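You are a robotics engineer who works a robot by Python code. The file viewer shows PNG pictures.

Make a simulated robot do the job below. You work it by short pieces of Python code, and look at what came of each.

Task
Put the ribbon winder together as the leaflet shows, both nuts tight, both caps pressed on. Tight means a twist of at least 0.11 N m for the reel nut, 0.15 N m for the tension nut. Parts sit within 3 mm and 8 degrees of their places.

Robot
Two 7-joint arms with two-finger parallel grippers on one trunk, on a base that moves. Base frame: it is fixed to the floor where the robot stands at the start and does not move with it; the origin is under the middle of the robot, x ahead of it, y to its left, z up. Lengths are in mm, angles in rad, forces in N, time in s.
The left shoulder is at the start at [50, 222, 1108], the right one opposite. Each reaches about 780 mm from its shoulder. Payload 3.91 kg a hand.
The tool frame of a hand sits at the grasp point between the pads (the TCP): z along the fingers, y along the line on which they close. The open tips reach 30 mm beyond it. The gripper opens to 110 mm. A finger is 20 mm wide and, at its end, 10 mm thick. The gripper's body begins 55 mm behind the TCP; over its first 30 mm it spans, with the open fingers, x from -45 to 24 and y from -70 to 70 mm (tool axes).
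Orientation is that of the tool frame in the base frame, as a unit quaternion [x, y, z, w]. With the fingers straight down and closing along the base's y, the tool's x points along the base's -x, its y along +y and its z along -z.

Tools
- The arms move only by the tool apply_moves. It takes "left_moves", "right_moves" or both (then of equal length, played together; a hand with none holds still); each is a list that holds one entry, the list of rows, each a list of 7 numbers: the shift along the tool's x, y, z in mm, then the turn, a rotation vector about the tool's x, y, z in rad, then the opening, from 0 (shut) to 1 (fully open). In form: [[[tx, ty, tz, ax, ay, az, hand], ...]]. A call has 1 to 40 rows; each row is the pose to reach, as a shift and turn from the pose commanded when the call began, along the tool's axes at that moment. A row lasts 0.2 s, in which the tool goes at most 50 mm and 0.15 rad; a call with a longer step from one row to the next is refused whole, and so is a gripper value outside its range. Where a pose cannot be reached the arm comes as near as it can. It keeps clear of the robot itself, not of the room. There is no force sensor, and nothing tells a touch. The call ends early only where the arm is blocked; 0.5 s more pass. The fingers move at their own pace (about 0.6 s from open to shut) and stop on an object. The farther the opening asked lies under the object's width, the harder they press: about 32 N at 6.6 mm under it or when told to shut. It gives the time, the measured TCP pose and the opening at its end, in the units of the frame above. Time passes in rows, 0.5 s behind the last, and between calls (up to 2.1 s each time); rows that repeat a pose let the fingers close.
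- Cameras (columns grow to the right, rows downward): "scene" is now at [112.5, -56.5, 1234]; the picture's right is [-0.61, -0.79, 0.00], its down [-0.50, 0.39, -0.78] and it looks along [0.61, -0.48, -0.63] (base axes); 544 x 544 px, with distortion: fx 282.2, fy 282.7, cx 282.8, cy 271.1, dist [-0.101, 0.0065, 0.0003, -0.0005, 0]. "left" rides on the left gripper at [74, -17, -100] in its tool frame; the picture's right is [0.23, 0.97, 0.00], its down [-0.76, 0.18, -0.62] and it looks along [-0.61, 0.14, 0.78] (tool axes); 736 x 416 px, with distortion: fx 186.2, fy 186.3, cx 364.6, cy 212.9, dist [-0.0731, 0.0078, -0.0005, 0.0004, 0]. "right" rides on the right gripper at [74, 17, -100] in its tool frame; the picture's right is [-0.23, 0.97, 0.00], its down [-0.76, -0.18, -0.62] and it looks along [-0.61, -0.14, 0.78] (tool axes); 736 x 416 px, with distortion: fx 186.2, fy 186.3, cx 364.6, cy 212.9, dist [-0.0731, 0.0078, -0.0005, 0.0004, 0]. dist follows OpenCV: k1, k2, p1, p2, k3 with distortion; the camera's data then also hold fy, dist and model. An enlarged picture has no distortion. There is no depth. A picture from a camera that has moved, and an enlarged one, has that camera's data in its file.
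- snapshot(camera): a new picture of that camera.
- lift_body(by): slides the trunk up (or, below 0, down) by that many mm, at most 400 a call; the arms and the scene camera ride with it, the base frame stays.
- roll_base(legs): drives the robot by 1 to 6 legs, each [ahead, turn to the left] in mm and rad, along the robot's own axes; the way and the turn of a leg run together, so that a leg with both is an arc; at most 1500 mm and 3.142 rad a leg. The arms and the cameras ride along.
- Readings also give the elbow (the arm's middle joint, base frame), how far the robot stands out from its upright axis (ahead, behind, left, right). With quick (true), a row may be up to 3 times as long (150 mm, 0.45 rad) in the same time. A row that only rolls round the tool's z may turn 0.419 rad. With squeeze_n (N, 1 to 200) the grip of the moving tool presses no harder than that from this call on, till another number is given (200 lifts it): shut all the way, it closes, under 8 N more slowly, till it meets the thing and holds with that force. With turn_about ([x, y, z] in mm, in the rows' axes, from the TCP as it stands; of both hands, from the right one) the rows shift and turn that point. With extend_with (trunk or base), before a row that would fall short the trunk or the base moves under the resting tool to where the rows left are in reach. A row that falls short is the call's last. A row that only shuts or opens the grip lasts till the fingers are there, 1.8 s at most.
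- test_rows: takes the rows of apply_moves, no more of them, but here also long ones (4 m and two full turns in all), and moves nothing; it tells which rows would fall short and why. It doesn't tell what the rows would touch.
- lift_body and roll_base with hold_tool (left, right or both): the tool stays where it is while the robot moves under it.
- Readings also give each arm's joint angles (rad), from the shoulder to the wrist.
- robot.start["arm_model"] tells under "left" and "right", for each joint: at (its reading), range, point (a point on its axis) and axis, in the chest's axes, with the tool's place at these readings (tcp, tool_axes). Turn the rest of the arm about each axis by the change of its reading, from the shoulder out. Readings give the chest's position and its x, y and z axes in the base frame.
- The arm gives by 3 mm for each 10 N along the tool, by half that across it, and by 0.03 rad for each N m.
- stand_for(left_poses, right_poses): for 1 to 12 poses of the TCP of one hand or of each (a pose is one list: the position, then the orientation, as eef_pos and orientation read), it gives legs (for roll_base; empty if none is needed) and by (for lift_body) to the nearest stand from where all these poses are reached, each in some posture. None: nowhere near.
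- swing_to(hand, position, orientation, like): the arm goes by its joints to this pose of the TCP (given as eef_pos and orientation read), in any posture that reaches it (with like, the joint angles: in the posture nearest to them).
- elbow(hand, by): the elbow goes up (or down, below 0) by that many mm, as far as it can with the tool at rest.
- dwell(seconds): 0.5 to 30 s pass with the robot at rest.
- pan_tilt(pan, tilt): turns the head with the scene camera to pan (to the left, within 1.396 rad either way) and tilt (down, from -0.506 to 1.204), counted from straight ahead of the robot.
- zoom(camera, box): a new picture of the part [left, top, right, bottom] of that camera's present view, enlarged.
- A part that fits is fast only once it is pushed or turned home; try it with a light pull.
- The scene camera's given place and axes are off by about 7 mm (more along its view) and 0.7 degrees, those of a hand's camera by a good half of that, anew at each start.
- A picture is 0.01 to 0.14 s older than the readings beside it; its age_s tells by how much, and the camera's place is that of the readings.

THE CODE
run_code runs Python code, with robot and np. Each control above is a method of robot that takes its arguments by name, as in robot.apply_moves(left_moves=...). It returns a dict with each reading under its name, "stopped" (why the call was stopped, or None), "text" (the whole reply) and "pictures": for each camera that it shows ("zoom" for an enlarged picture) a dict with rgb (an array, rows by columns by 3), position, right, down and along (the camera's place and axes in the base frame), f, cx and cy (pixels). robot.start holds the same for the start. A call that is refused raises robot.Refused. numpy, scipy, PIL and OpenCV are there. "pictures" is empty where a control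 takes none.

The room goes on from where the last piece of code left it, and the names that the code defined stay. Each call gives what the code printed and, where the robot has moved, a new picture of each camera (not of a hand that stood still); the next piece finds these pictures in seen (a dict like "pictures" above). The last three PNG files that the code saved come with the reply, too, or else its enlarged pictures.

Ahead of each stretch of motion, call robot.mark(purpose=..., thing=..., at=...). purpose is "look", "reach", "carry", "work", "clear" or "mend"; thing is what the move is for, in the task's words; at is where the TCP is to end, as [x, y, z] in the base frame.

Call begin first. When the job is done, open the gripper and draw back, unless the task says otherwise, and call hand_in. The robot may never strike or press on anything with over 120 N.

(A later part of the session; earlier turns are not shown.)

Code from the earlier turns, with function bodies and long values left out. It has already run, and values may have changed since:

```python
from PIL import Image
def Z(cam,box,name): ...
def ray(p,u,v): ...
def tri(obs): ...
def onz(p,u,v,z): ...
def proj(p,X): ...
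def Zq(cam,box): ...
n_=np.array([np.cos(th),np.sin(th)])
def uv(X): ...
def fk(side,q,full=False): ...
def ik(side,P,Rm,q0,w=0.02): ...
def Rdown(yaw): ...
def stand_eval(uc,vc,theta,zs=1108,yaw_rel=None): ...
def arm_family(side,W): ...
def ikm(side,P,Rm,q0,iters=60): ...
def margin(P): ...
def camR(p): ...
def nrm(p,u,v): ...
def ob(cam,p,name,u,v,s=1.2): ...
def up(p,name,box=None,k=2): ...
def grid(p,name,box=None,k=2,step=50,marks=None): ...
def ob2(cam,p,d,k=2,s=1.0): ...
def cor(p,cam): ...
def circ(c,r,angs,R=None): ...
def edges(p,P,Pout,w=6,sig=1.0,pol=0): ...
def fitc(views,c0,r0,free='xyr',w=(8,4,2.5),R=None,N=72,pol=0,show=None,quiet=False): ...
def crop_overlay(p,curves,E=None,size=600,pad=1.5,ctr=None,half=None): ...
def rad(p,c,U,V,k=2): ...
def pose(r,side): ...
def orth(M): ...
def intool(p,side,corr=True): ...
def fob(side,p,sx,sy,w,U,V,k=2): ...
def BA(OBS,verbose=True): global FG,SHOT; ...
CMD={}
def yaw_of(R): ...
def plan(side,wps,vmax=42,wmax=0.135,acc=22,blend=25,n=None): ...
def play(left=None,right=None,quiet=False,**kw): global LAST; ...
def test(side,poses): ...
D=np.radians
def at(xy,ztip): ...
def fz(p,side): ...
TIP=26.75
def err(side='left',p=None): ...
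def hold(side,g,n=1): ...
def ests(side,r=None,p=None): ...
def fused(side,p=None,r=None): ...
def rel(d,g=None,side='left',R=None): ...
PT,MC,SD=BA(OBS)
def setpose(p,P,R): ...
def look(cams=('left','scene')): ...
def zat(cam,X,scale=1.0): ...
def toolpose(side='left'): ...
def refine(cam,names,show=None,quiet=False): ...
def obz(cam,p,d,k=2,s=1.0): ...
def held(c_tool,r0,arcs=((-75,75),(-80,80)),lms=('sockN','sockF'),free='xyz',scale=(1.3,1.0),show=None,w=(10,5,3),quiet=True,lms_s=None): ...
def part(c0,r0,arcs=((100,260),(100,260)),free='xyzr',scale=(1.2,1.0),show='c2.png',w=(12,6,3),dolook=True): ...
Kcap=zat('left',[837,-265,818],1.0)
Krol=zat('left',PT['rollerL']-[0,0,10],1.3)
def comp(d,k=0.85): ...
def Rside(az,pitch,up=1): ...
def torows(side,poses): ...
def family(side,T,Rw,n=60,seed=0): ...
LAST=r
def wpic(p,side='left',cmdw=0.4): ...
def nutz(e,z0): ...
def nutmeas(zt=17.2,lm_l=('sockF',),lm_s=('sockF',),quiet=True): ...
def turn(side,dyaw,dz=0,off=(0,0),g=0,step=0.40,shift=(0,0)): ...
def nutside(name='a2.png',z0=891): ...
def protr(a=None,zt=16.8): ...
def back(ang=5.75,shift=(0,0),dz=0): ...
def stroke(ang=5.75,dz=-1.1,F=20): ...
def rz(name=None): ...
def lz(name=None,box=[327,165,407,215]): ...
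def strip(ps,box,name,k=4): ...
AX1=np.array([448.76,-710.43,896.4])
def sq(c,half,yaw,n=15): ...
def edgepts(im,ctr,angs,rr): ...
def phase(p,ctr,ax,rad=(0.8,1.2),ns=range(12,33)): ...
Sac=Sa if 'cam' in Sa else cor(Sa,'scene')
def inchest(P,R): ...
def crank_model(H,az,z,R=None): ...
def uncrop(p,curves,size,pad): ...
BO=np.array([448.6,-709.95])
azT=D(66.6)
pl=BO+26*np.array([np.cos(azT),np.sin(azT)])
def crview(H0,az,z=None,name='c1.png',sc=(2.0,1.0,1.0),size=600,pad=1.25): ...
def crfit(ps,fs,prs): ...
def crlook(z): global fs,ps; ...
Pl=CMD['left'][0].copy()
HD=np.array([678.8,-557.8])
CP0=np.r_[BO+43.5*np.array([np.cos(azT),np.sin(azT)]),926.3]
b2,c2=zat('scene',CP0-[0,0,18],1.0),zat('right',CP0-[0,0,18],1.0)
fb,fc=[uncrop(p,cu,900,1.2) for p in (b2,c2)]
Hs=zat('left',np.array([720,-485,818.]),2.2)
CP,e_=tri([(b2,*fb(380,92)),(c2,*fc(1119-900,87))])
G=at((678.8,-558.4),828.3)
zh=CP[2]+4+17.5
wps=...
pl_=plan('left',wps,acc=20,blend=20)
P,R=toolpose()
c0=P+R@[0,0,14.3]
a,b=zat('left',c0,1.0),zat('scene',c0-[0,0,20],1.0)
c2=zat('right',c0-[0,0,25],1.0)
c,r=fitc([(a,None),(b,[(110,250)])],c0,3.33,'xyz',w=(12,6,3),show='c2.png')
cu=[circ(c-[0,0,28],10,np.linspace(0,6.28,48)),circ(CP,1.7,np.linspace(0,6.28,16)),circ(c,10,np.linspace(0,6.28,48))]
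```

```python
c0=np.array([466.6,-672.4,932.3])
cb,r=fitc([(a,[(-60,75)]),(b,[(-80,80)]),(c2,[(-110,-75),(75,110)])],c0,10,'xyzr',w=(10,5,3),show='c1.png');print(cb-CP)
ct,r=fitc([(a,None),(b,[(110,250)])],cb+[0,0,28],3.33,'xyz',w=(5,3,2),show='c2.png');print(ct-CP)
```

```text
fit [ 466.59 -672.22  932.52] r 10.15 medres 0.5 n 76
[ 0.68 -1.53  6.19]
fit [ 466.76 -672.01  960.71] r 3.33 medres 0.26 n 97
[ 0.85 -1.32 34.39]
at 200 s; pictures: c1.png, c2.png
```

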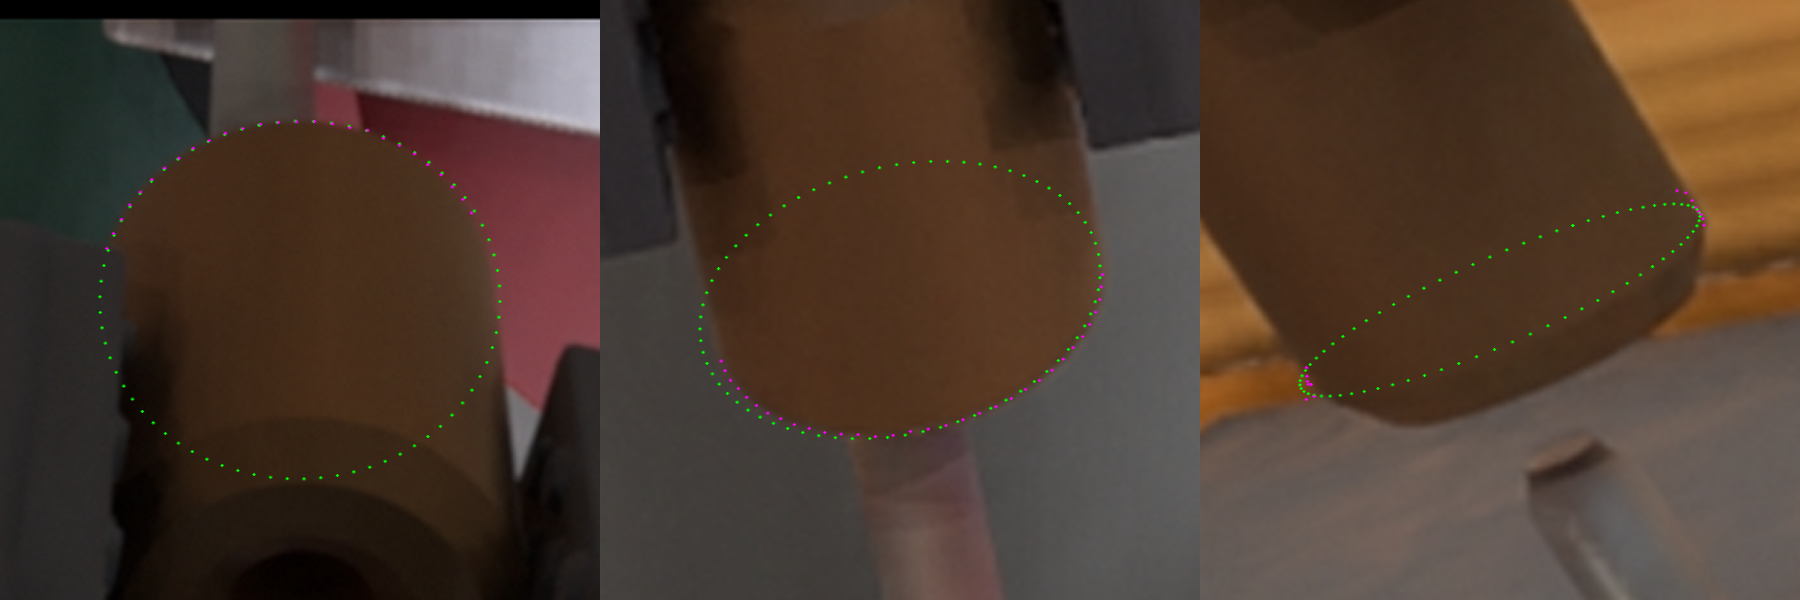

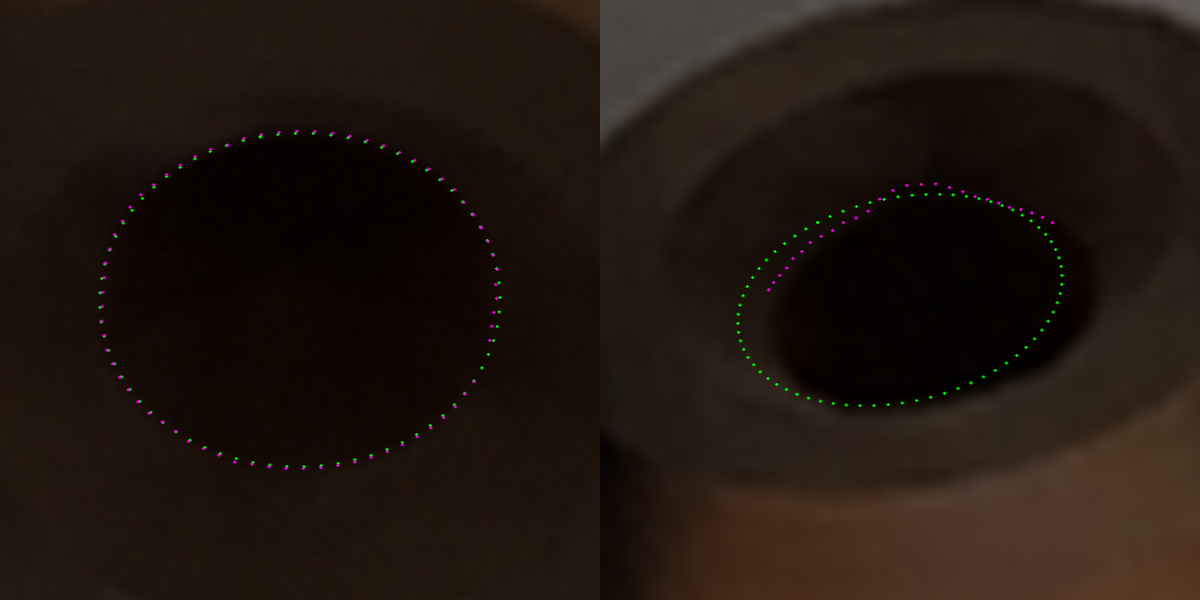

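```python
r=play([rel((-0.4,1.0,-2.5)),rel((-0.4,1.0,-7)),rel((-0.4,1.0,-13))])
if pose(r,'left')[0][2]-CMD['left'][0][2]<2.5:
    r=play(plan('left',[rel((-0.4,0.1,-31))],vmax=11))
look(('scene','right'))
b,c2=zat('scene',CP-[0,0,20],1.0),zat('right',CP-[0,0,20],1.0)
cu=[circ(CP-[0,0,40.6],8,np.linspace(0,6.28,48)),circ(CP,1.7,np.linspace(0,6.28,16))]
Image.fromarray(np.hstack([crop_overlay(p,cu,size=700,pad=1.5) for p in (b,c2)])).save('c1.png')
```

```text
left t 201.3 rows 3 pos [ 466.2 -669.6  962.2] err [0.69 0.09 0.63] rot err [-0.0015, 0.0024, 0.0031] w 18.6 q [1.435, 0.929, -1.239, 2.019, 1.595, -1.805, -1.48] elbow [588.8, -422.5, 1082.5] chest [80.4, -449.4, 1105.2]
left t 202.4 rows 3 pos [ 463.9 -669.4  931.3] err [-1.21  0.19  0.73] rot err [-0.0035, 0.0028, 0.0031] w 18.6 q [1.368, 0.941, -1.288, 2.04, 1.517, -1.728, -1.48] elbow [589.2, -411.2, 1076.5] chest [79.4, -448.6, 1109.4]
at 202 s; pictures: scene, left, c1.png
```

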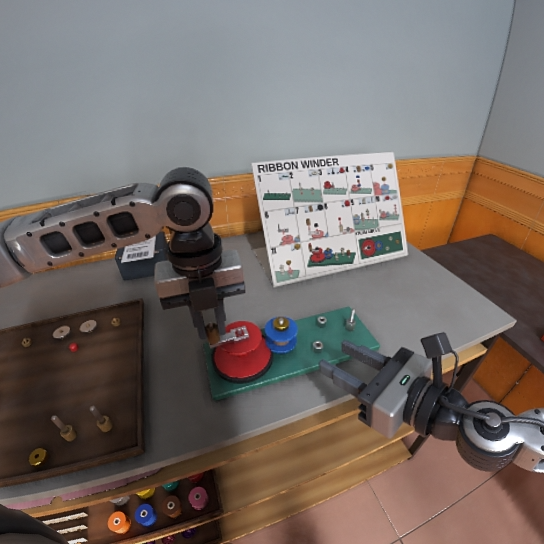

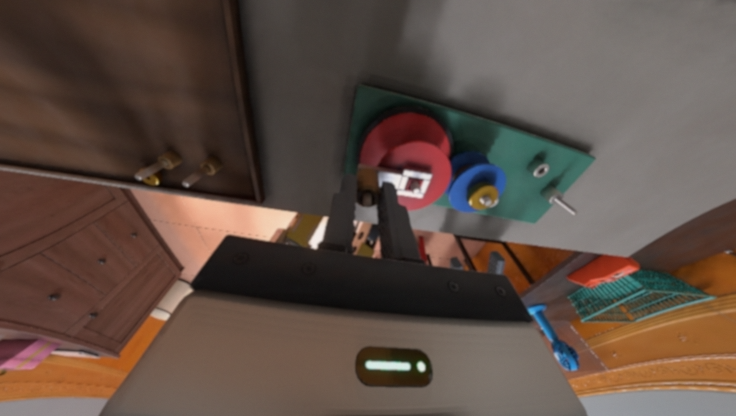

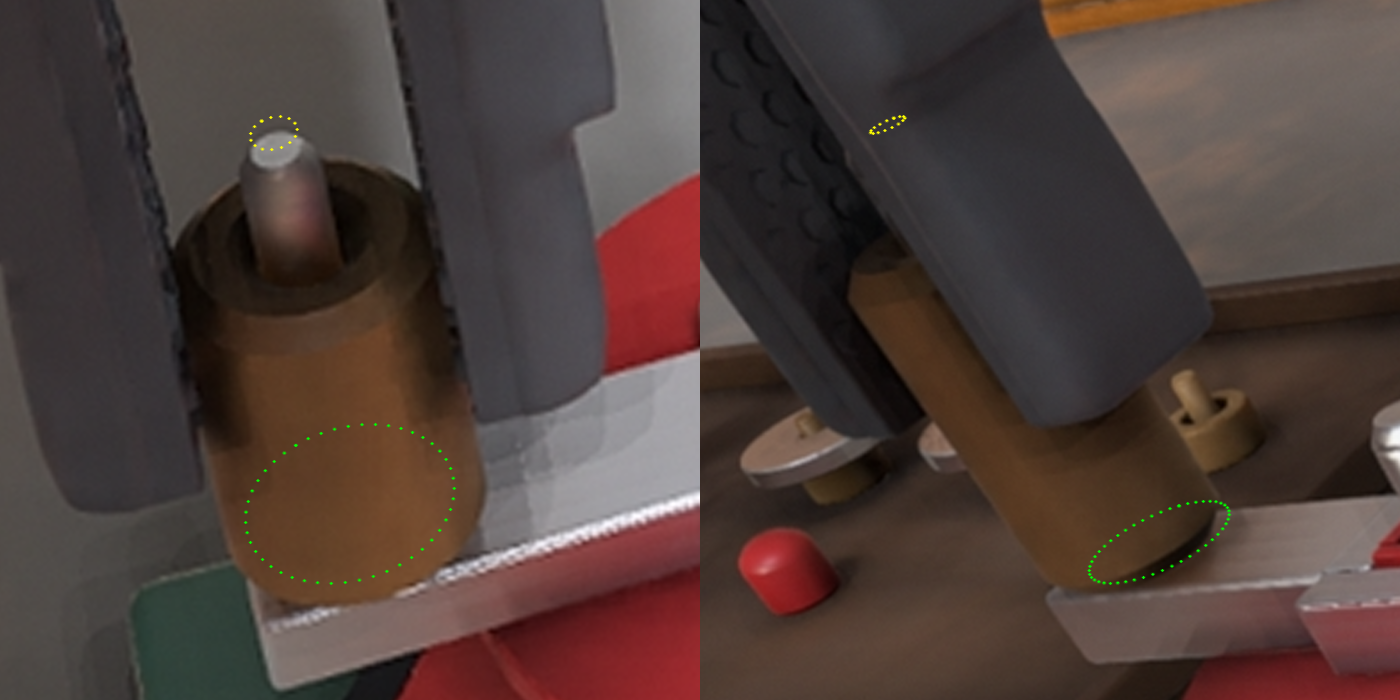

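```python
cc,r=fitc([(Kcap,[(-80,80)]),(Sac,[(-80,80)])],np.array([837,-265,811.5]),10,'xyr',w=(20,8,4),show='c2.png')
cu=[circ(cc,r,np.linspace(0,6.28,48)),circ(cc+[0,0,10],r,np.linspace(0,6.28,48)),circ(cc+[0,0,14],4,np.linspace(0,6.28,24))]
Image.fromarray(np.hstack([crop_overlay(p,cu,size=700,pad=2) for p in (Kcap,Sac)])).save('c1.png');print(uv(cc))
print([onz(Sac,u/2,v/2,819.2).round(1) for u,v in ((560,108),(680,95))])
```

```text
fit [ 839.6  -265.43  811.5 ] r 8.4 medres 0.62 n 66
Traceback (most recent call last):
  File "code123", line 3, in <module>
    Image.fromarray(np.hstack([crop_overlay(p,cu,size=700,pad=2) for p in (Kcap,Sac)])).save('c1.png');print(uv(cc))
                                                                                                             ~~^^^^
  File "code7", line 4, in uv
    def uv(X): return np.array([X[:2]@n_,X[:2]@l_])
                                         ~~~~~^~~
ValueError: matmul: Input operand 1 does not have enough dimensions (has 0, gufunc core with signature (n?,k),(k,m?)->(n?,m?) requires 1)
at 202 s; pictures: c2.png, c1.png
```

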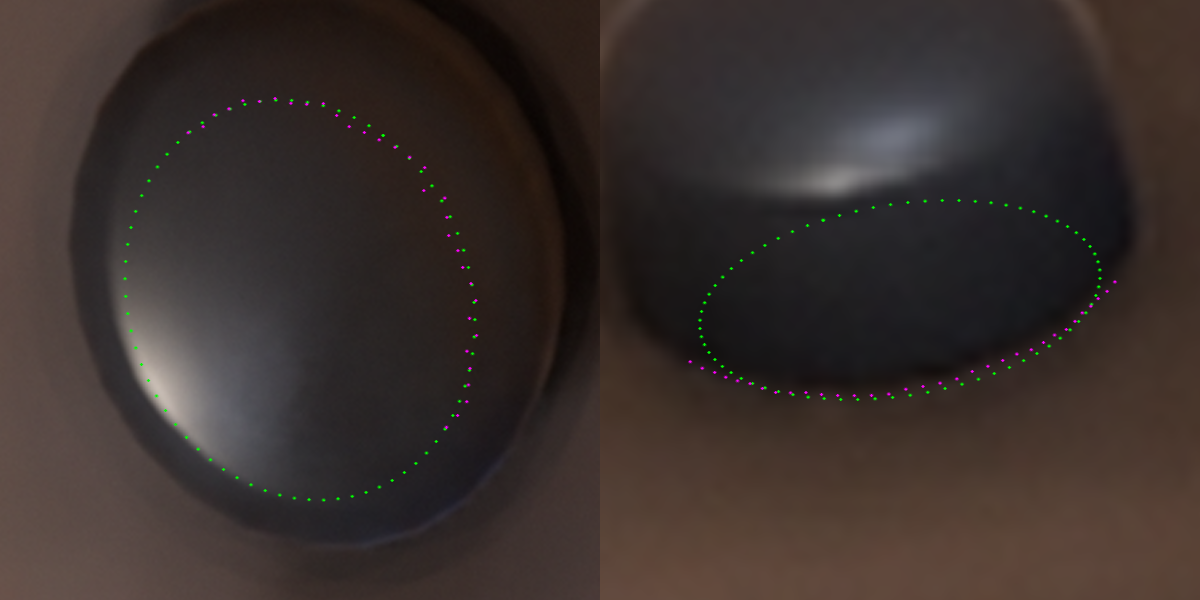

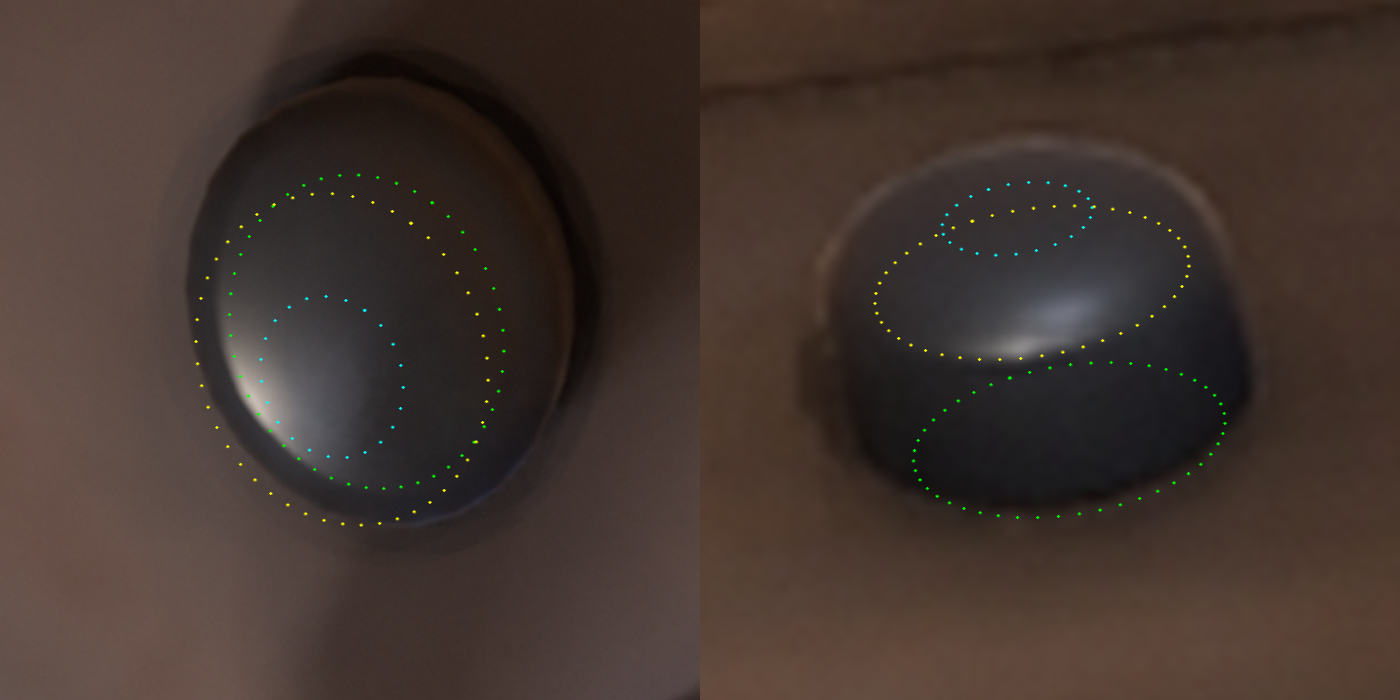

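```python
l_=np.array([-n_[1],n_[0]]);print(n_,uv(np.array([677.37,-558.32])))
cc,r=fitc([(Kcap,[(-50,50)]),(Sac,[(-80,80)])],np.array([842.8,-264.3,811.5]),11,'xyr',w=(10,5,3),show='c2.png')
cu=[circ(cc,r,np.linspace(0,6.28,48)),circ(cc+[0,0,9],r,np.linspace(0,6.28,48)),circ(cc+[0,0,14],5,np.linspace(0,6.28,24))]
Image.fromarray(np.hstack([crop_overlay(p,cu,size=700,pad=1.6) for p in (Kcap,Sac)])).save('c1.png');print(uv(cc))
print([uv(onz(Sac,u/2,v/2,819.2)).round(1) for u,v in ((560,108),(680,95))])
BC=cc[:2].copy()
test('left',[(at(CP[:2],945),Rdown(D(-22)),.3),(at((650,-480),930),Rdown(D(10)),.3),(at(BC,870),Rdown(D(35)),.3),(at(BC,812),Rdown(D(35)),.3)])
for yw in (0,20,35): print(ikm('left',*inchest(at(BC,812),Rdown(D(yw))),np.array(LAST['left_joint angles'])))
```

```text
[ 0.92 -0.4 ] [ 843.78 -242.04]
fit [ 842.74 -265.89  811.5 ] r 10.66 medres 0.23 n 54
[878.88  92.07]
[array([915.5, 104.7]), array([915.3,  74.6])]
4 every row is in reach
(array([ 1.12,  1.52, -1.5 ,  0.69,  1.86, -1.31, -3.  ]), np.float64(2.0495186137532011e-13), np.float64(0.6570993853913655), 3)
(array([ 1.12,  1.52, -1.5 ,  0.69,  1.86, -1.31, -2.65]), np.float64(1.530555893832145e-13), np.float64(0.6569044160997466), 3)
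(array([ 1.12,  1.52, -1.5 ,  0.69,  1.86, -1.31, -2.39]), np.float64(2.21980646867526e-13), np.float64(0.6567505403843445), 3)
at 202 s; pictures: scene, c2.png, c1.png
```

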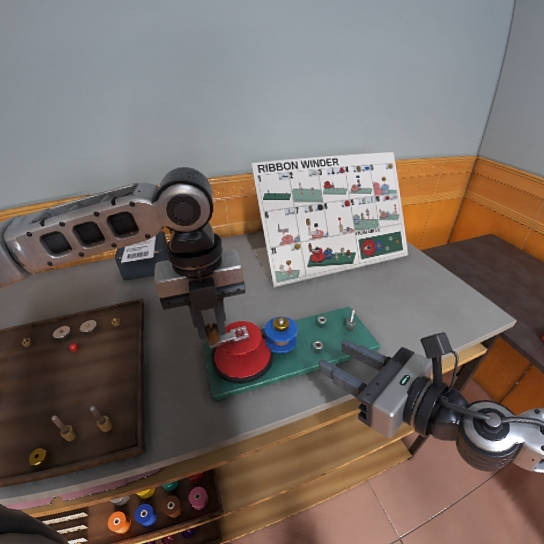

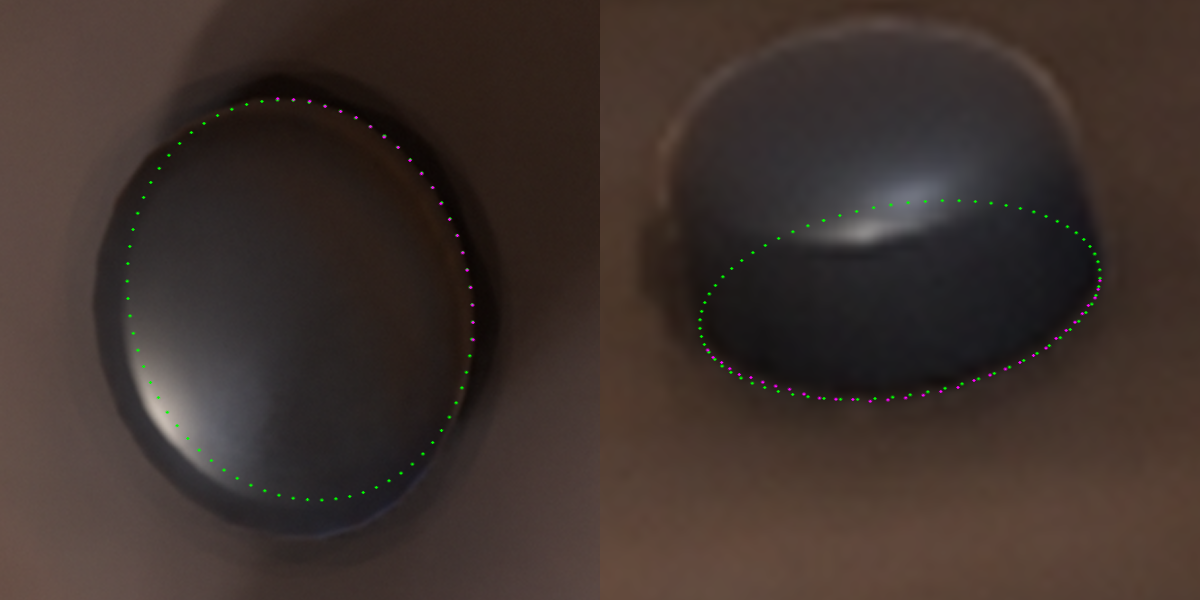

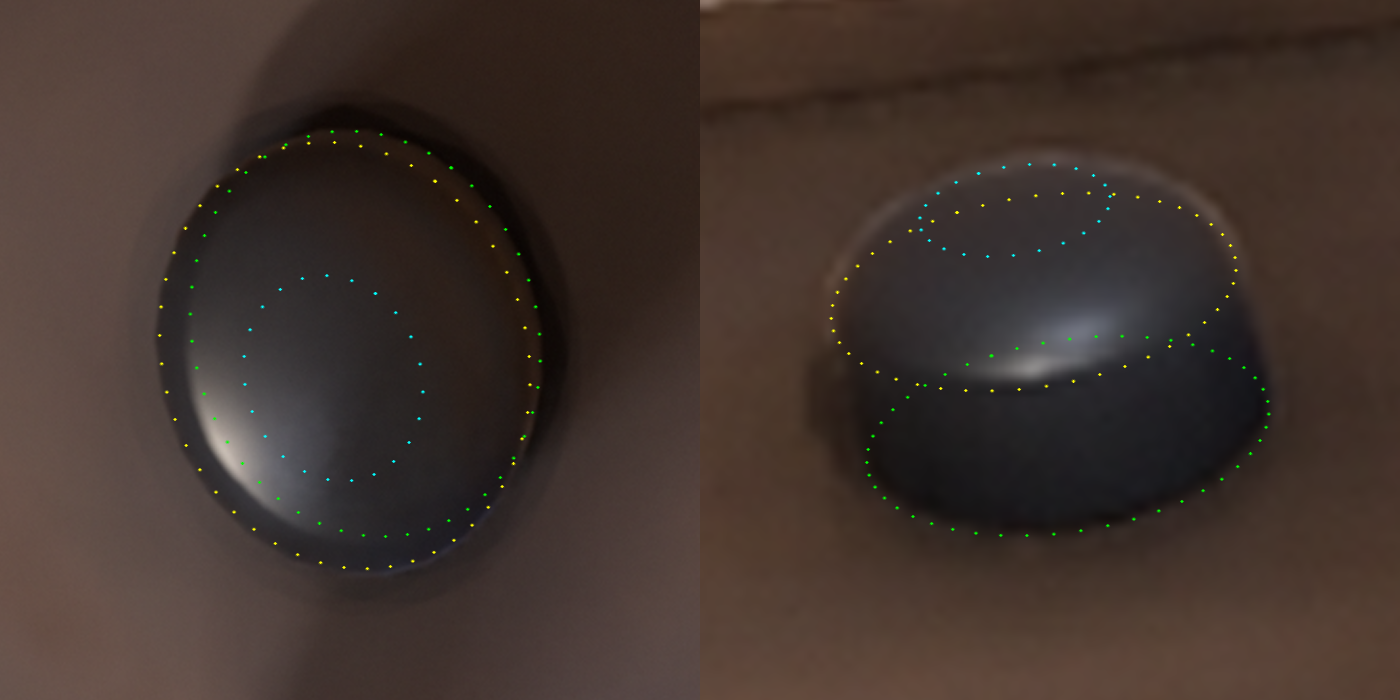

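```python
robot.mark(purpose='clear',thing='wooden handle',at=at(CP[:2],945).tolist())
Pl=CMD['left'][0].copy()
play([rel((0,0,-0.5),.26)],quiet=True)
robot.mark(purpose='reach',thing='black cap',at=at(BC,813.5).tolist())
wps=[(at(Pl[:2],950),Rdown(D(-23)),.27),(at((650,-480),930),Rdown(D(2)),.29),(at(BC+[-8,-8],868),Rdown(D(21)),.3),(at(BC,834),Rdown(D(22)),.3)]
pl_=plan('left',wps,acc=24,blend=14);print(len(pl_),[np.round(p[0]-[0,0,TIP]).tolist() for p in pl_[:4]])
play(pl_)
look(('left',));P,R=toolpose();a=zat('left',np.r_[BC,817],1.0)
c,r=fitc([(a,[(-75,75)])],np.r_[BC,811.5],10.7,'xy',w=(20,8,4),show='c2.png');print(P-CMD['left'][0],c-P)
Ka=zat('left',np.array([822,-184.5,830]),1.5);up(Ka,'c3.png')
```

```text
17 [[465.0, -670.0, 915.0], [468.0, -667.0, 946.0], [494.0, -640.0, 947.0], [523.0, -610.0, 944.0]]
left t 207.1 rows 17 pos [ 841.9 -267.   863.4] err [-0.84 -1.11  2.65] rot err [0.0039, 0.0008, -0.0017] w 32.3 q [1.098, 1.56, -1.353, 0.742, 1.754, -1.396, -2.578] elbow [559.4, -235.1, 1100.7] chest [78.4, -448.4, 1105.3]
fit [ 842.42 -265.92  811.5 ] r 10.7 medres 1.48 n 30
[-0.86 -0.71  1.81] [  0.53   0.68 -51.06]
at 207 s; pictures: scene, left, c2.png, c3.png
```

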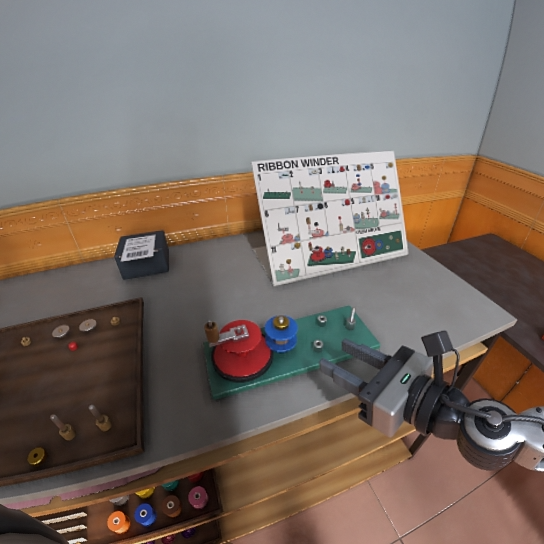

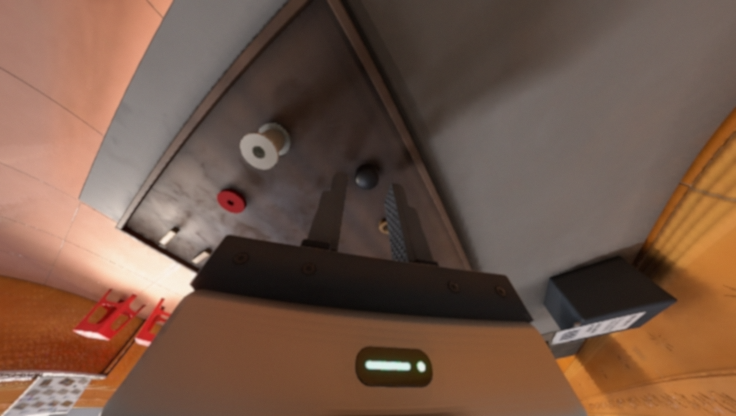

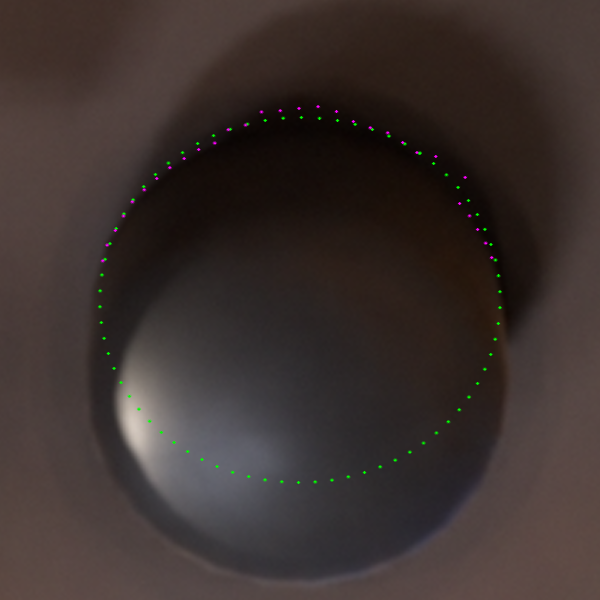

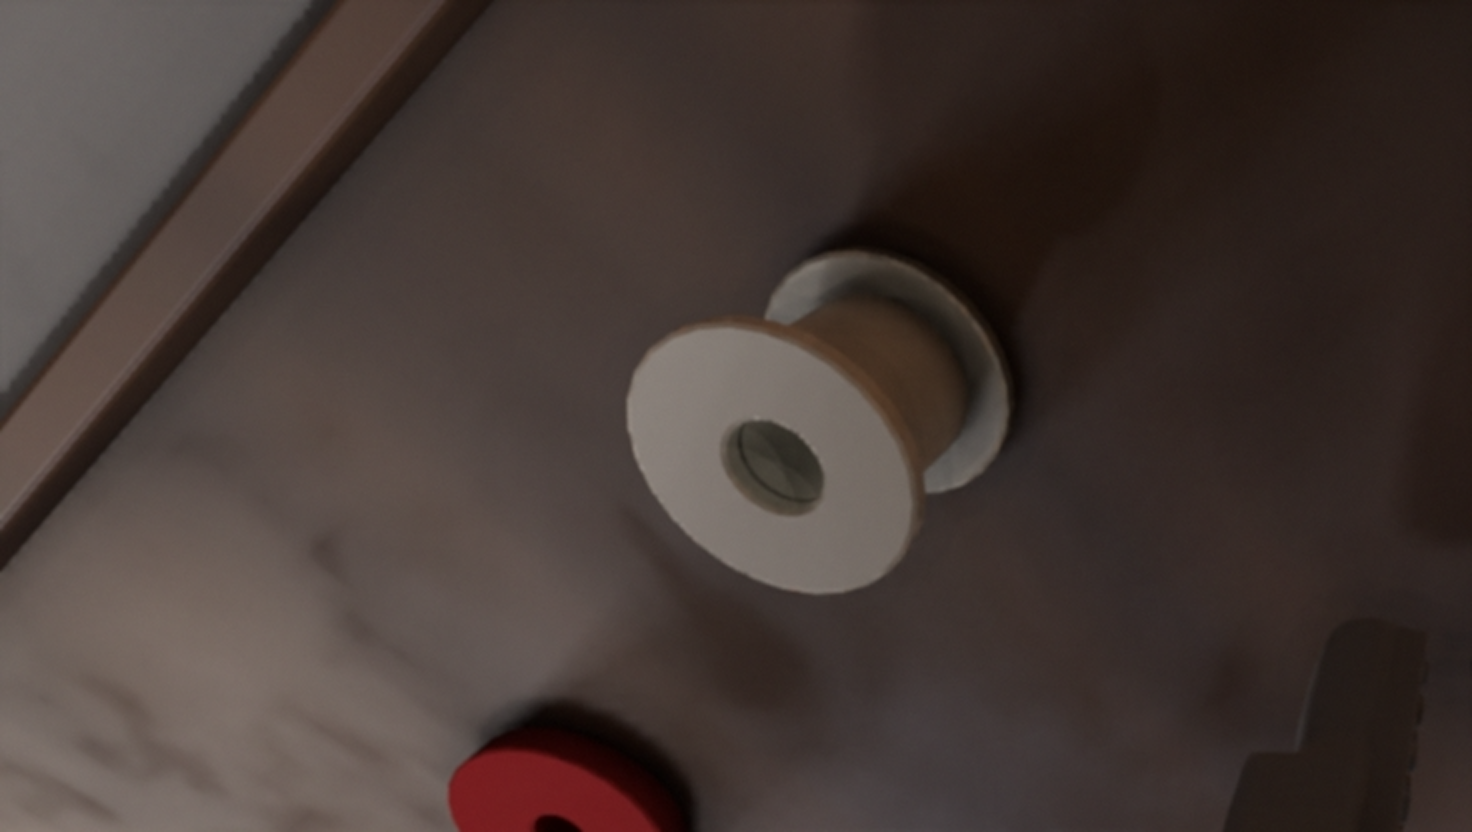

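```python
rl,rr_=fitc([(Ka,[(100,260)]),(Krol,[(100,260)])],np.array([821.7,-184.7,843]),13,'xyzr',w=(14,6,3));PT['rollerL2']=rl
G=at(BC+[0.2,0.3],812.6)
play(plan('left',[(G,CMD['left'][1],.28)],vmax=14))
r=play(hold('left',0.0),squeeze_n=200)
robot.mark(purpose='carry',thing='black cap',at=at(AX1[:2],889).tolist())
wps=[(G+[0,0,40],CMD['left'][1],0),(at((650,-500),925),Rdown(D(16)),0),(at(AX1[:2]+[40,-10],940),Rdown(D(12)),0),(at(AX1[:2]+[2,-2],930),Rdown(D(12)),0),(at(AX1[:2],904),Rdown(D(12)),0)]
pl_=plan('left',wps,acc=20,blend=14);print(len(pl_),[np.round(p[0]-[0,0,TIP]).tolist() for p in pl_[-7:]])
print(min(np.linalg.norm(p[0][:2]-CP[:2]) for p in pl_ if p[0][2]-TIP<945))
```

```text
fit [ 820.88 -184.25  839.4 ] r 14.62 medres 0.8 n 63
left t 208.1 rows 2 pos [ 842.3 -265.1  840.8] err [-0.64  0.49  1.45] rot err [0.0063, -0.0008, -0.0017] w 30.3 q [1.042, 1.538, -1.391, 0.717, 1.824, -1.33, -2.597] elbow [559.8, -241.9, 1093.7] chest [78.3, -448.4, 1105.3]
left t 208.7 rows 1 pos [ 842.3 -265.1  840.9] err [-0.64  0.49  1.55] rot err [0.0063, -0.0008, -0.0017] w 20.4 q [1.042, 1.539, -1.391, 0.717, 1.824, -1.33, -2.595] elbow [559.8, -241.9, 1093.7] chest [78.3, -448.3, 1105.3]
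19 [[569.0, -610.0, 933.0], [545.0, -643.0, 935.0], [521.0, -676.0, 937.0], [497.0, -709.0, 939.0], [463.0, -715.0, 933.0], [450.0, -711.0, 914.0], [449.0, -710.0, 904.0]]
43.2840738257463
at 209 s; pictures: scene, left
```

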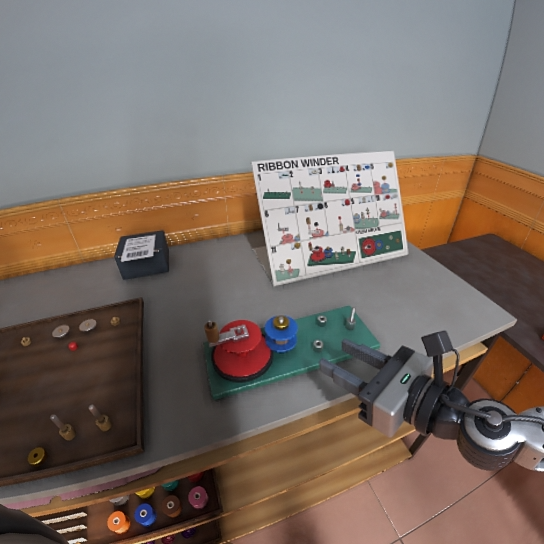

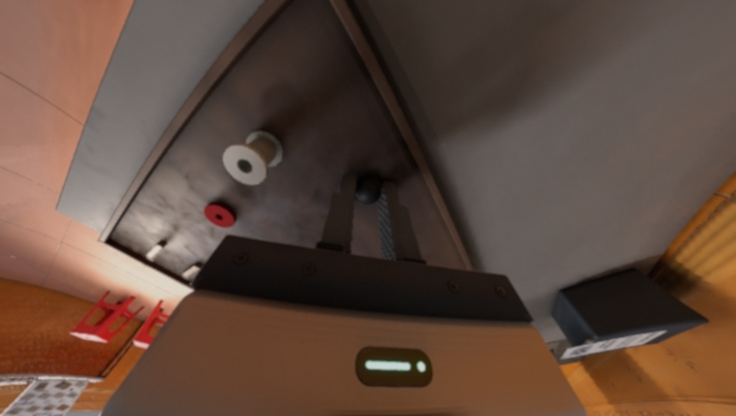

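```python
play(pl_)
def look3(ls=('sockF','tip'),ss=('sockN','sockF'),rs=('sockF','studtip','tip'),quiet=True):
    look(('left','scene','right'));refine('scene',ss,quiet=quiet);refine('right',rs,quiet=quiet)
    if ls: refine('left',ls,quiet=quiet)
look3(quiet=False)
P,R=toolpose();print(P-CMD['left'][0])
c0=P+R@[0,0,29.3];a,b,c2=zat('left',c0,1.0),zat('scene',c0,1.0),zat('right',c0,1.0)
cu=[circ(c0,10.7,np.linspace(0,6.28,48)),circ(AX1,2.5,np.linspace(0,6.28,16)),circ(c0+[0,0,10],10.7,np.linspace(0,6.28,48))]
Image.fromarray(np.hstack([crop_overlay(p,cu,size=600,pad=1.5) for p in (a,b,c2)])).save('c1.png');print(c0-AX1)
```

```text
left t 212.9 rows 19 pos [ 447.6 -710.6  932.2] err [-1.16 -0.17  1.45] rot err [-0.0022, 0.0018, -0.0012] w 20.4 q [1.431, 0.787, -1.323, 1.911, 1.529, -1.742, -0.812] elbow [583.7, -459.5, 1074.9] chest [79.2, -448.8, 1100.8]
scene shift [-0.03  0.08  0.16] mrad [ 0.19 -0.35 -0.28] res [ 0.09  0.05 -0.09 -0.06]
right shift [ 0.56 -0.29 -0.38] mrad [ 0.66  0.29 -0.63] res [-0.02 -0.46  0.02  0.11 -0.    0.1 ]
left shift [0.12 0.15 0.76] mrad [ 0.07  0.55 -0.2 ] res [ 0.06 -0.03 -0.06  0.04]
[-0.95 -0.29  2.29]
[-0.99 -0.31  7.34]
at 213 s; pictures: scene, left, c1.png
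```

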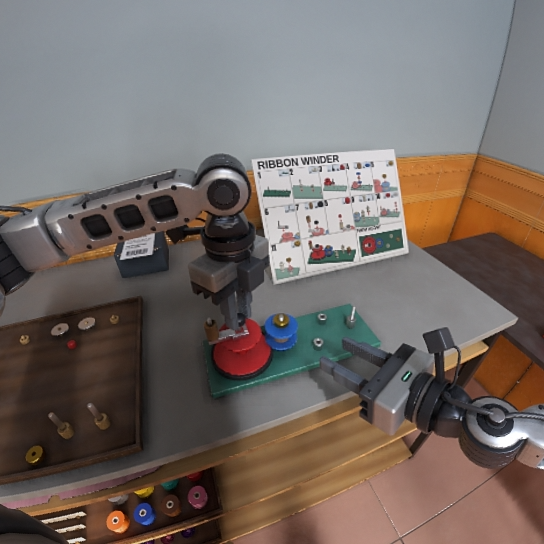

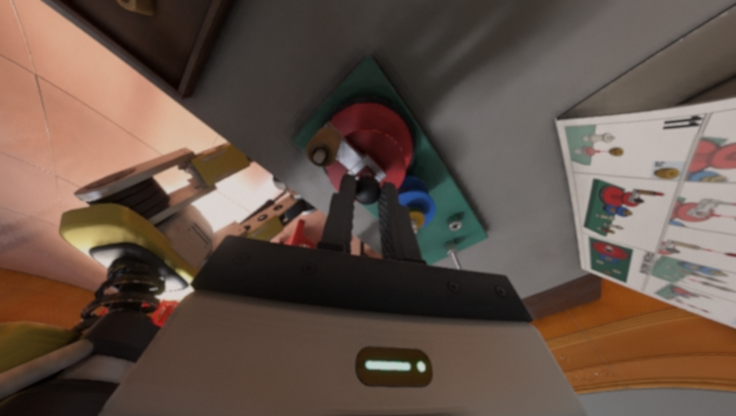

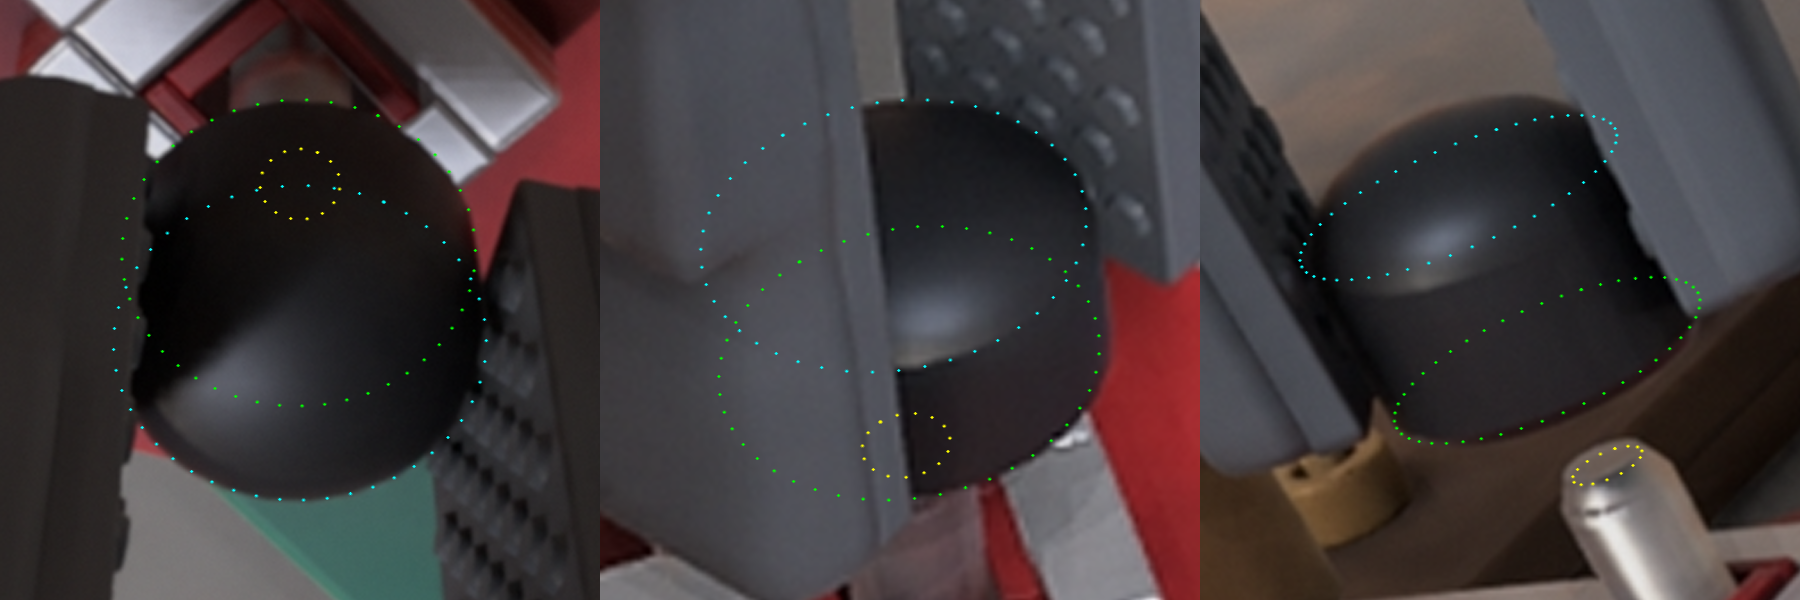

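```python
def capfit(c0,r0,arcs,show='c1.png',w=(8,4,3)):
    ps=[zat(c,c0,1.0) for c in ('left','scene','right')]
    return fitc([(p,ar) for p,ar in zip(ps,arcs) if ar is not None],c0,r0,'xyz',w=w,show=show)[0],ps
cb,ps=capfit(c0,10.7,[[(-50,60)],[(5,85)],[(-90,70)]]);print(cb-AX1)
cb2,r=fitc([(p,ar) for p,ar in zip(ps,[[(-50,60)],[(5,85)],[(-90,70)]])],cb,10.7,'xyzr',w=(4,3));print(cb2-AX1)
# axle tip by the same cameras
c,r=fitc([(ps[2],[(-105,-75),(75,105)])],AX1-[0,0,3],4,'xyr',w=(6,3),show='c2.png')
```

```text
fit [ 447.61 -710.94  903.43] r 10.7 medres 0.51 n 71
[-1.15 -0.51  7.03]
fit [ 447.64 -710.85  903.35] r 10.57 medres 0.46 n 70
[-1.12 -0.42  6.95]
fit [ 449.13 -710.11  893.4 ] r 4.11 medres 0.19 n 14
at 213 s; pictures: c1.png, c2.png
```

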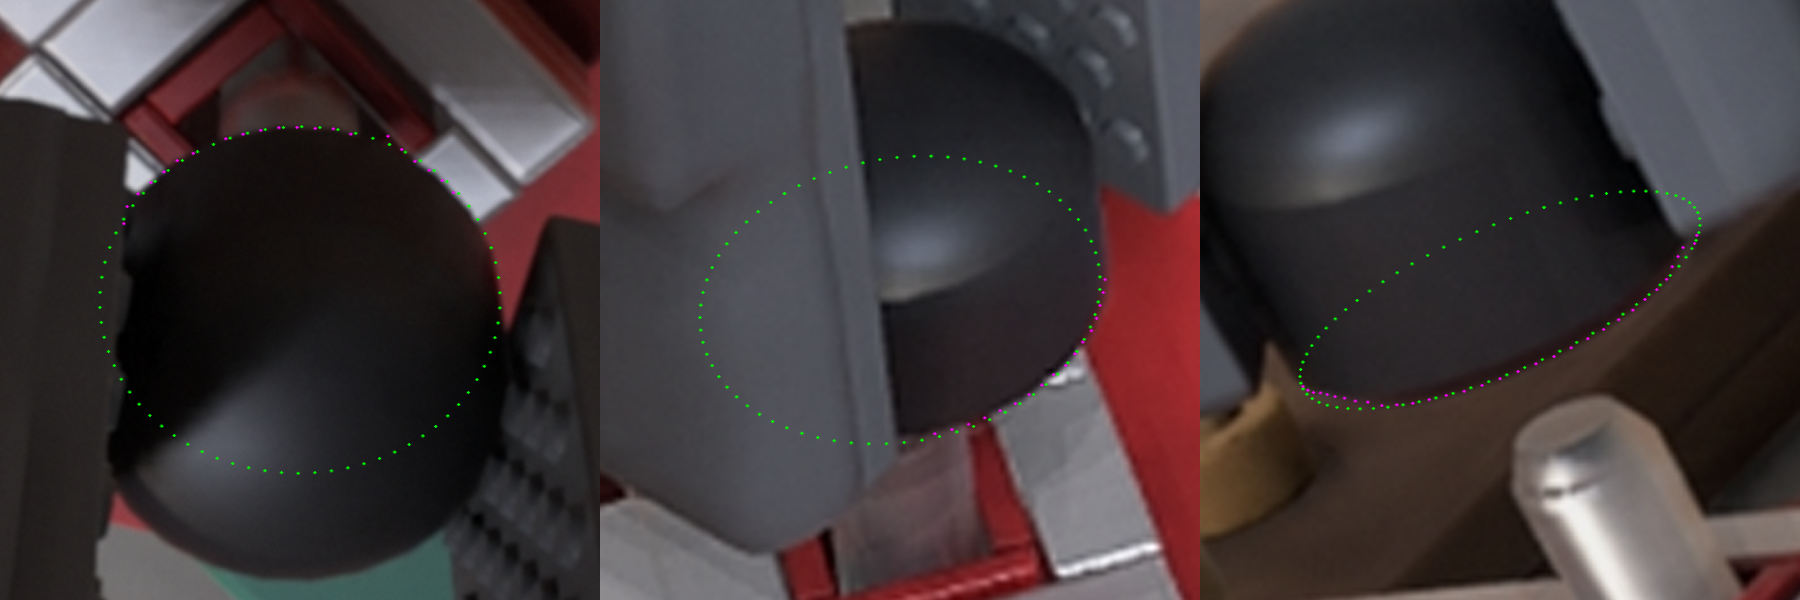

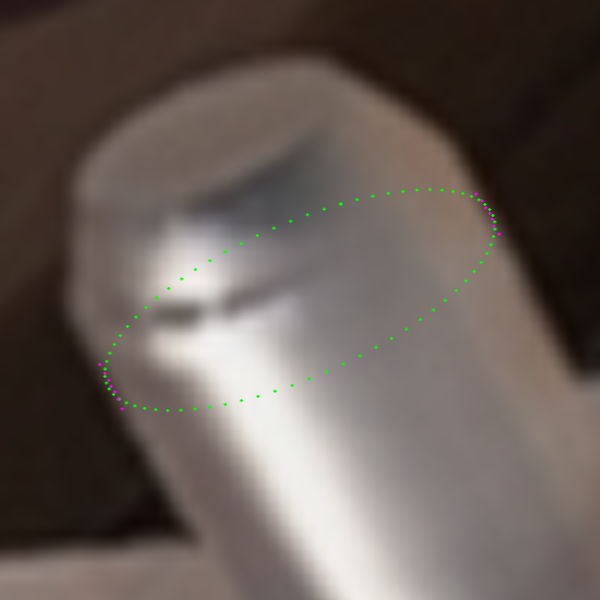

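```python
play([rel((0.8,0.45,-3)),rel((0.8,0.45,-7)),rel((0.8,0.45,-9.5))])
look3();cb,ps=capfit(cb+[1,.5,-9.7],10.6,[[(-50,60)],[(5,85)],[(-80,70)]],w=(12,6,3));print(cb-AX1)
```

```text
left t 213.8 rows 3 pos [ 449.7 -711.   922.6] err [ 0.14 -1.02  1.35] rot err [-0.0002, 0.002, -0.0012] w 20.4 q [1.41, 0.794, -1.332, 1.913, 1.508, -1.724, -0.82] elbow [580.0, -456.4, 1070.3] chest [79.1, -448.9, 1100.8]
fit [ 449.37 -710.05  892.95] r 10.6 medres 0.49 n 69
[ 0.61  0.38 -3.45]
at 214 s; pictures: scene, left, c1.png
```

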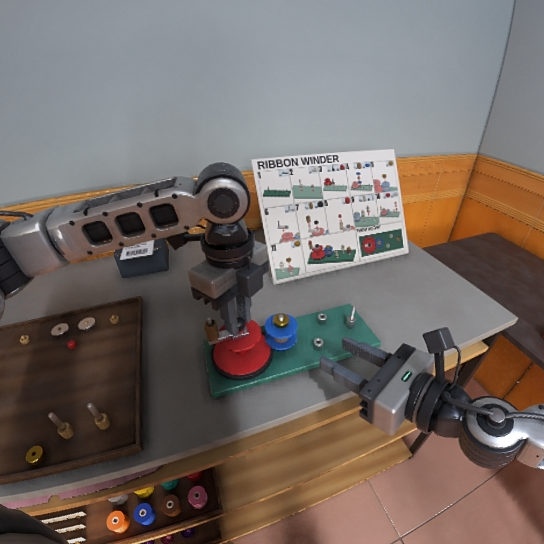

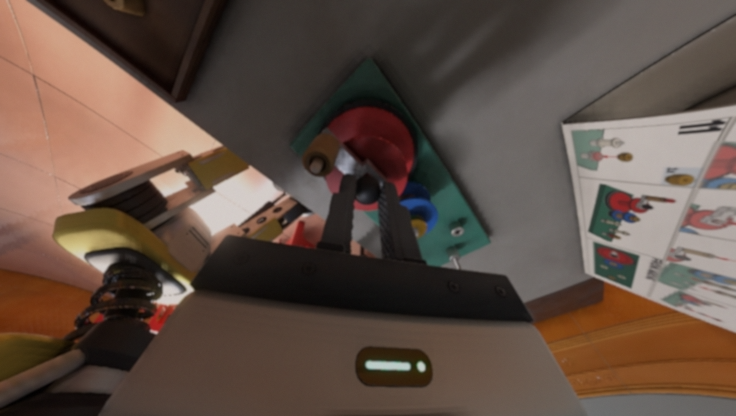

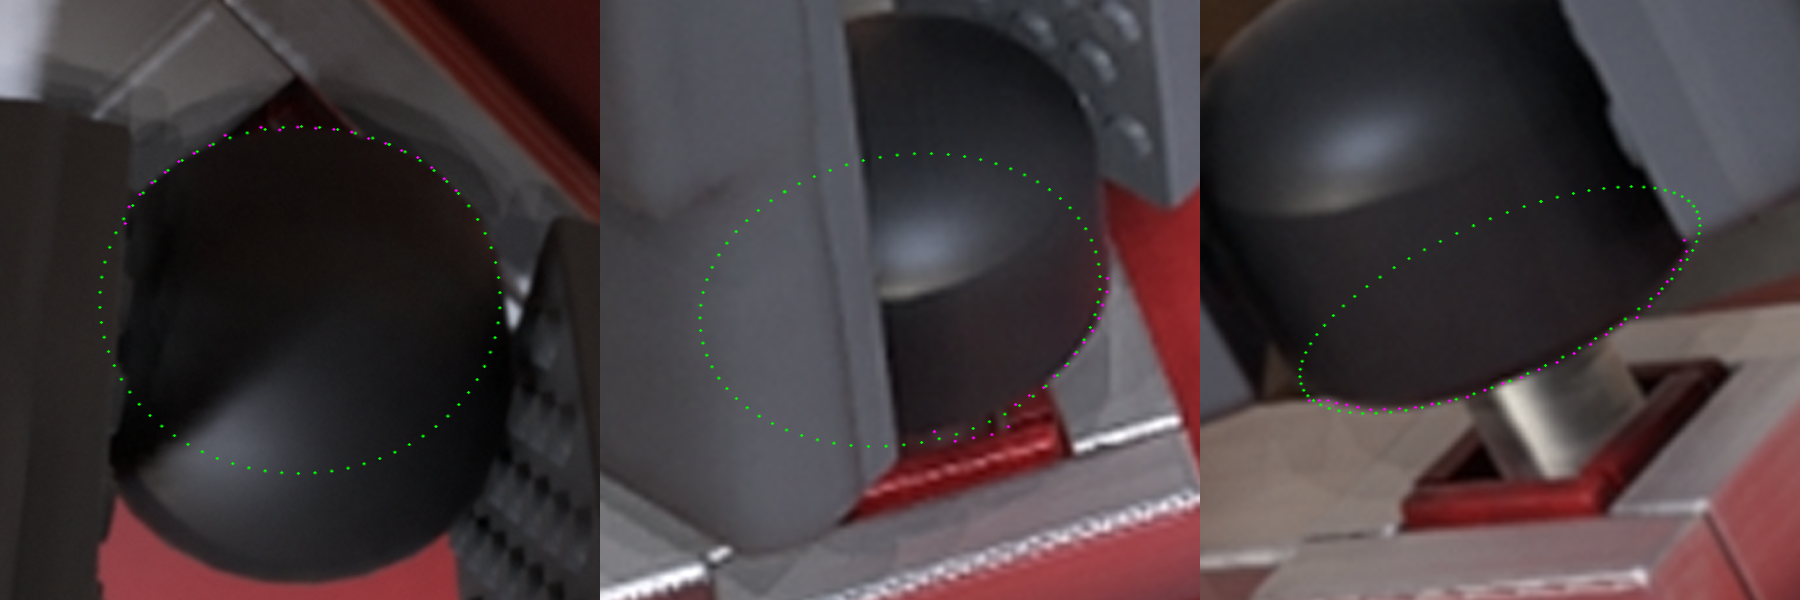

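```python
robot.mark(purpose='work',thing='black cap',at=(CMD['left'][0]-[0,0,8]).tolist())
play([rel((-0.2,-0.1,-3)),rel((-0.3,-0.1,-6)),rel((-0.3,-0.1,-8.5))])
look3();cb,ps=capfit(np.r_[AX1[:2],888],10.6,[[(-50,60)],[(5,85)],[(-80,70)]],w=(14,6,3));print(cb-AX1,cb)
```

```text
left t 214.6 rows 3 pos [ 448.4 -709.8  917.1] err [-0.86  0.28  4.35] rot err [-0.0022, 0.0018, -0.0012] w 20.4 q [1.398, 0.796, -1.337, 1.915, 1.492, -1.712, -0.82] elbow [582.3, -455.6, 1066.2] chest [78.8, -448.5, 1101.0]
fit [ 449.05 -710.39  887.1 ] r 10.6 medres 1.18 n 63
[ 0.29  0.04 -9.3 ] [ 449.05 -710.39  887.1 ]
at 215 s; pictures: scene, left, c1.png
```

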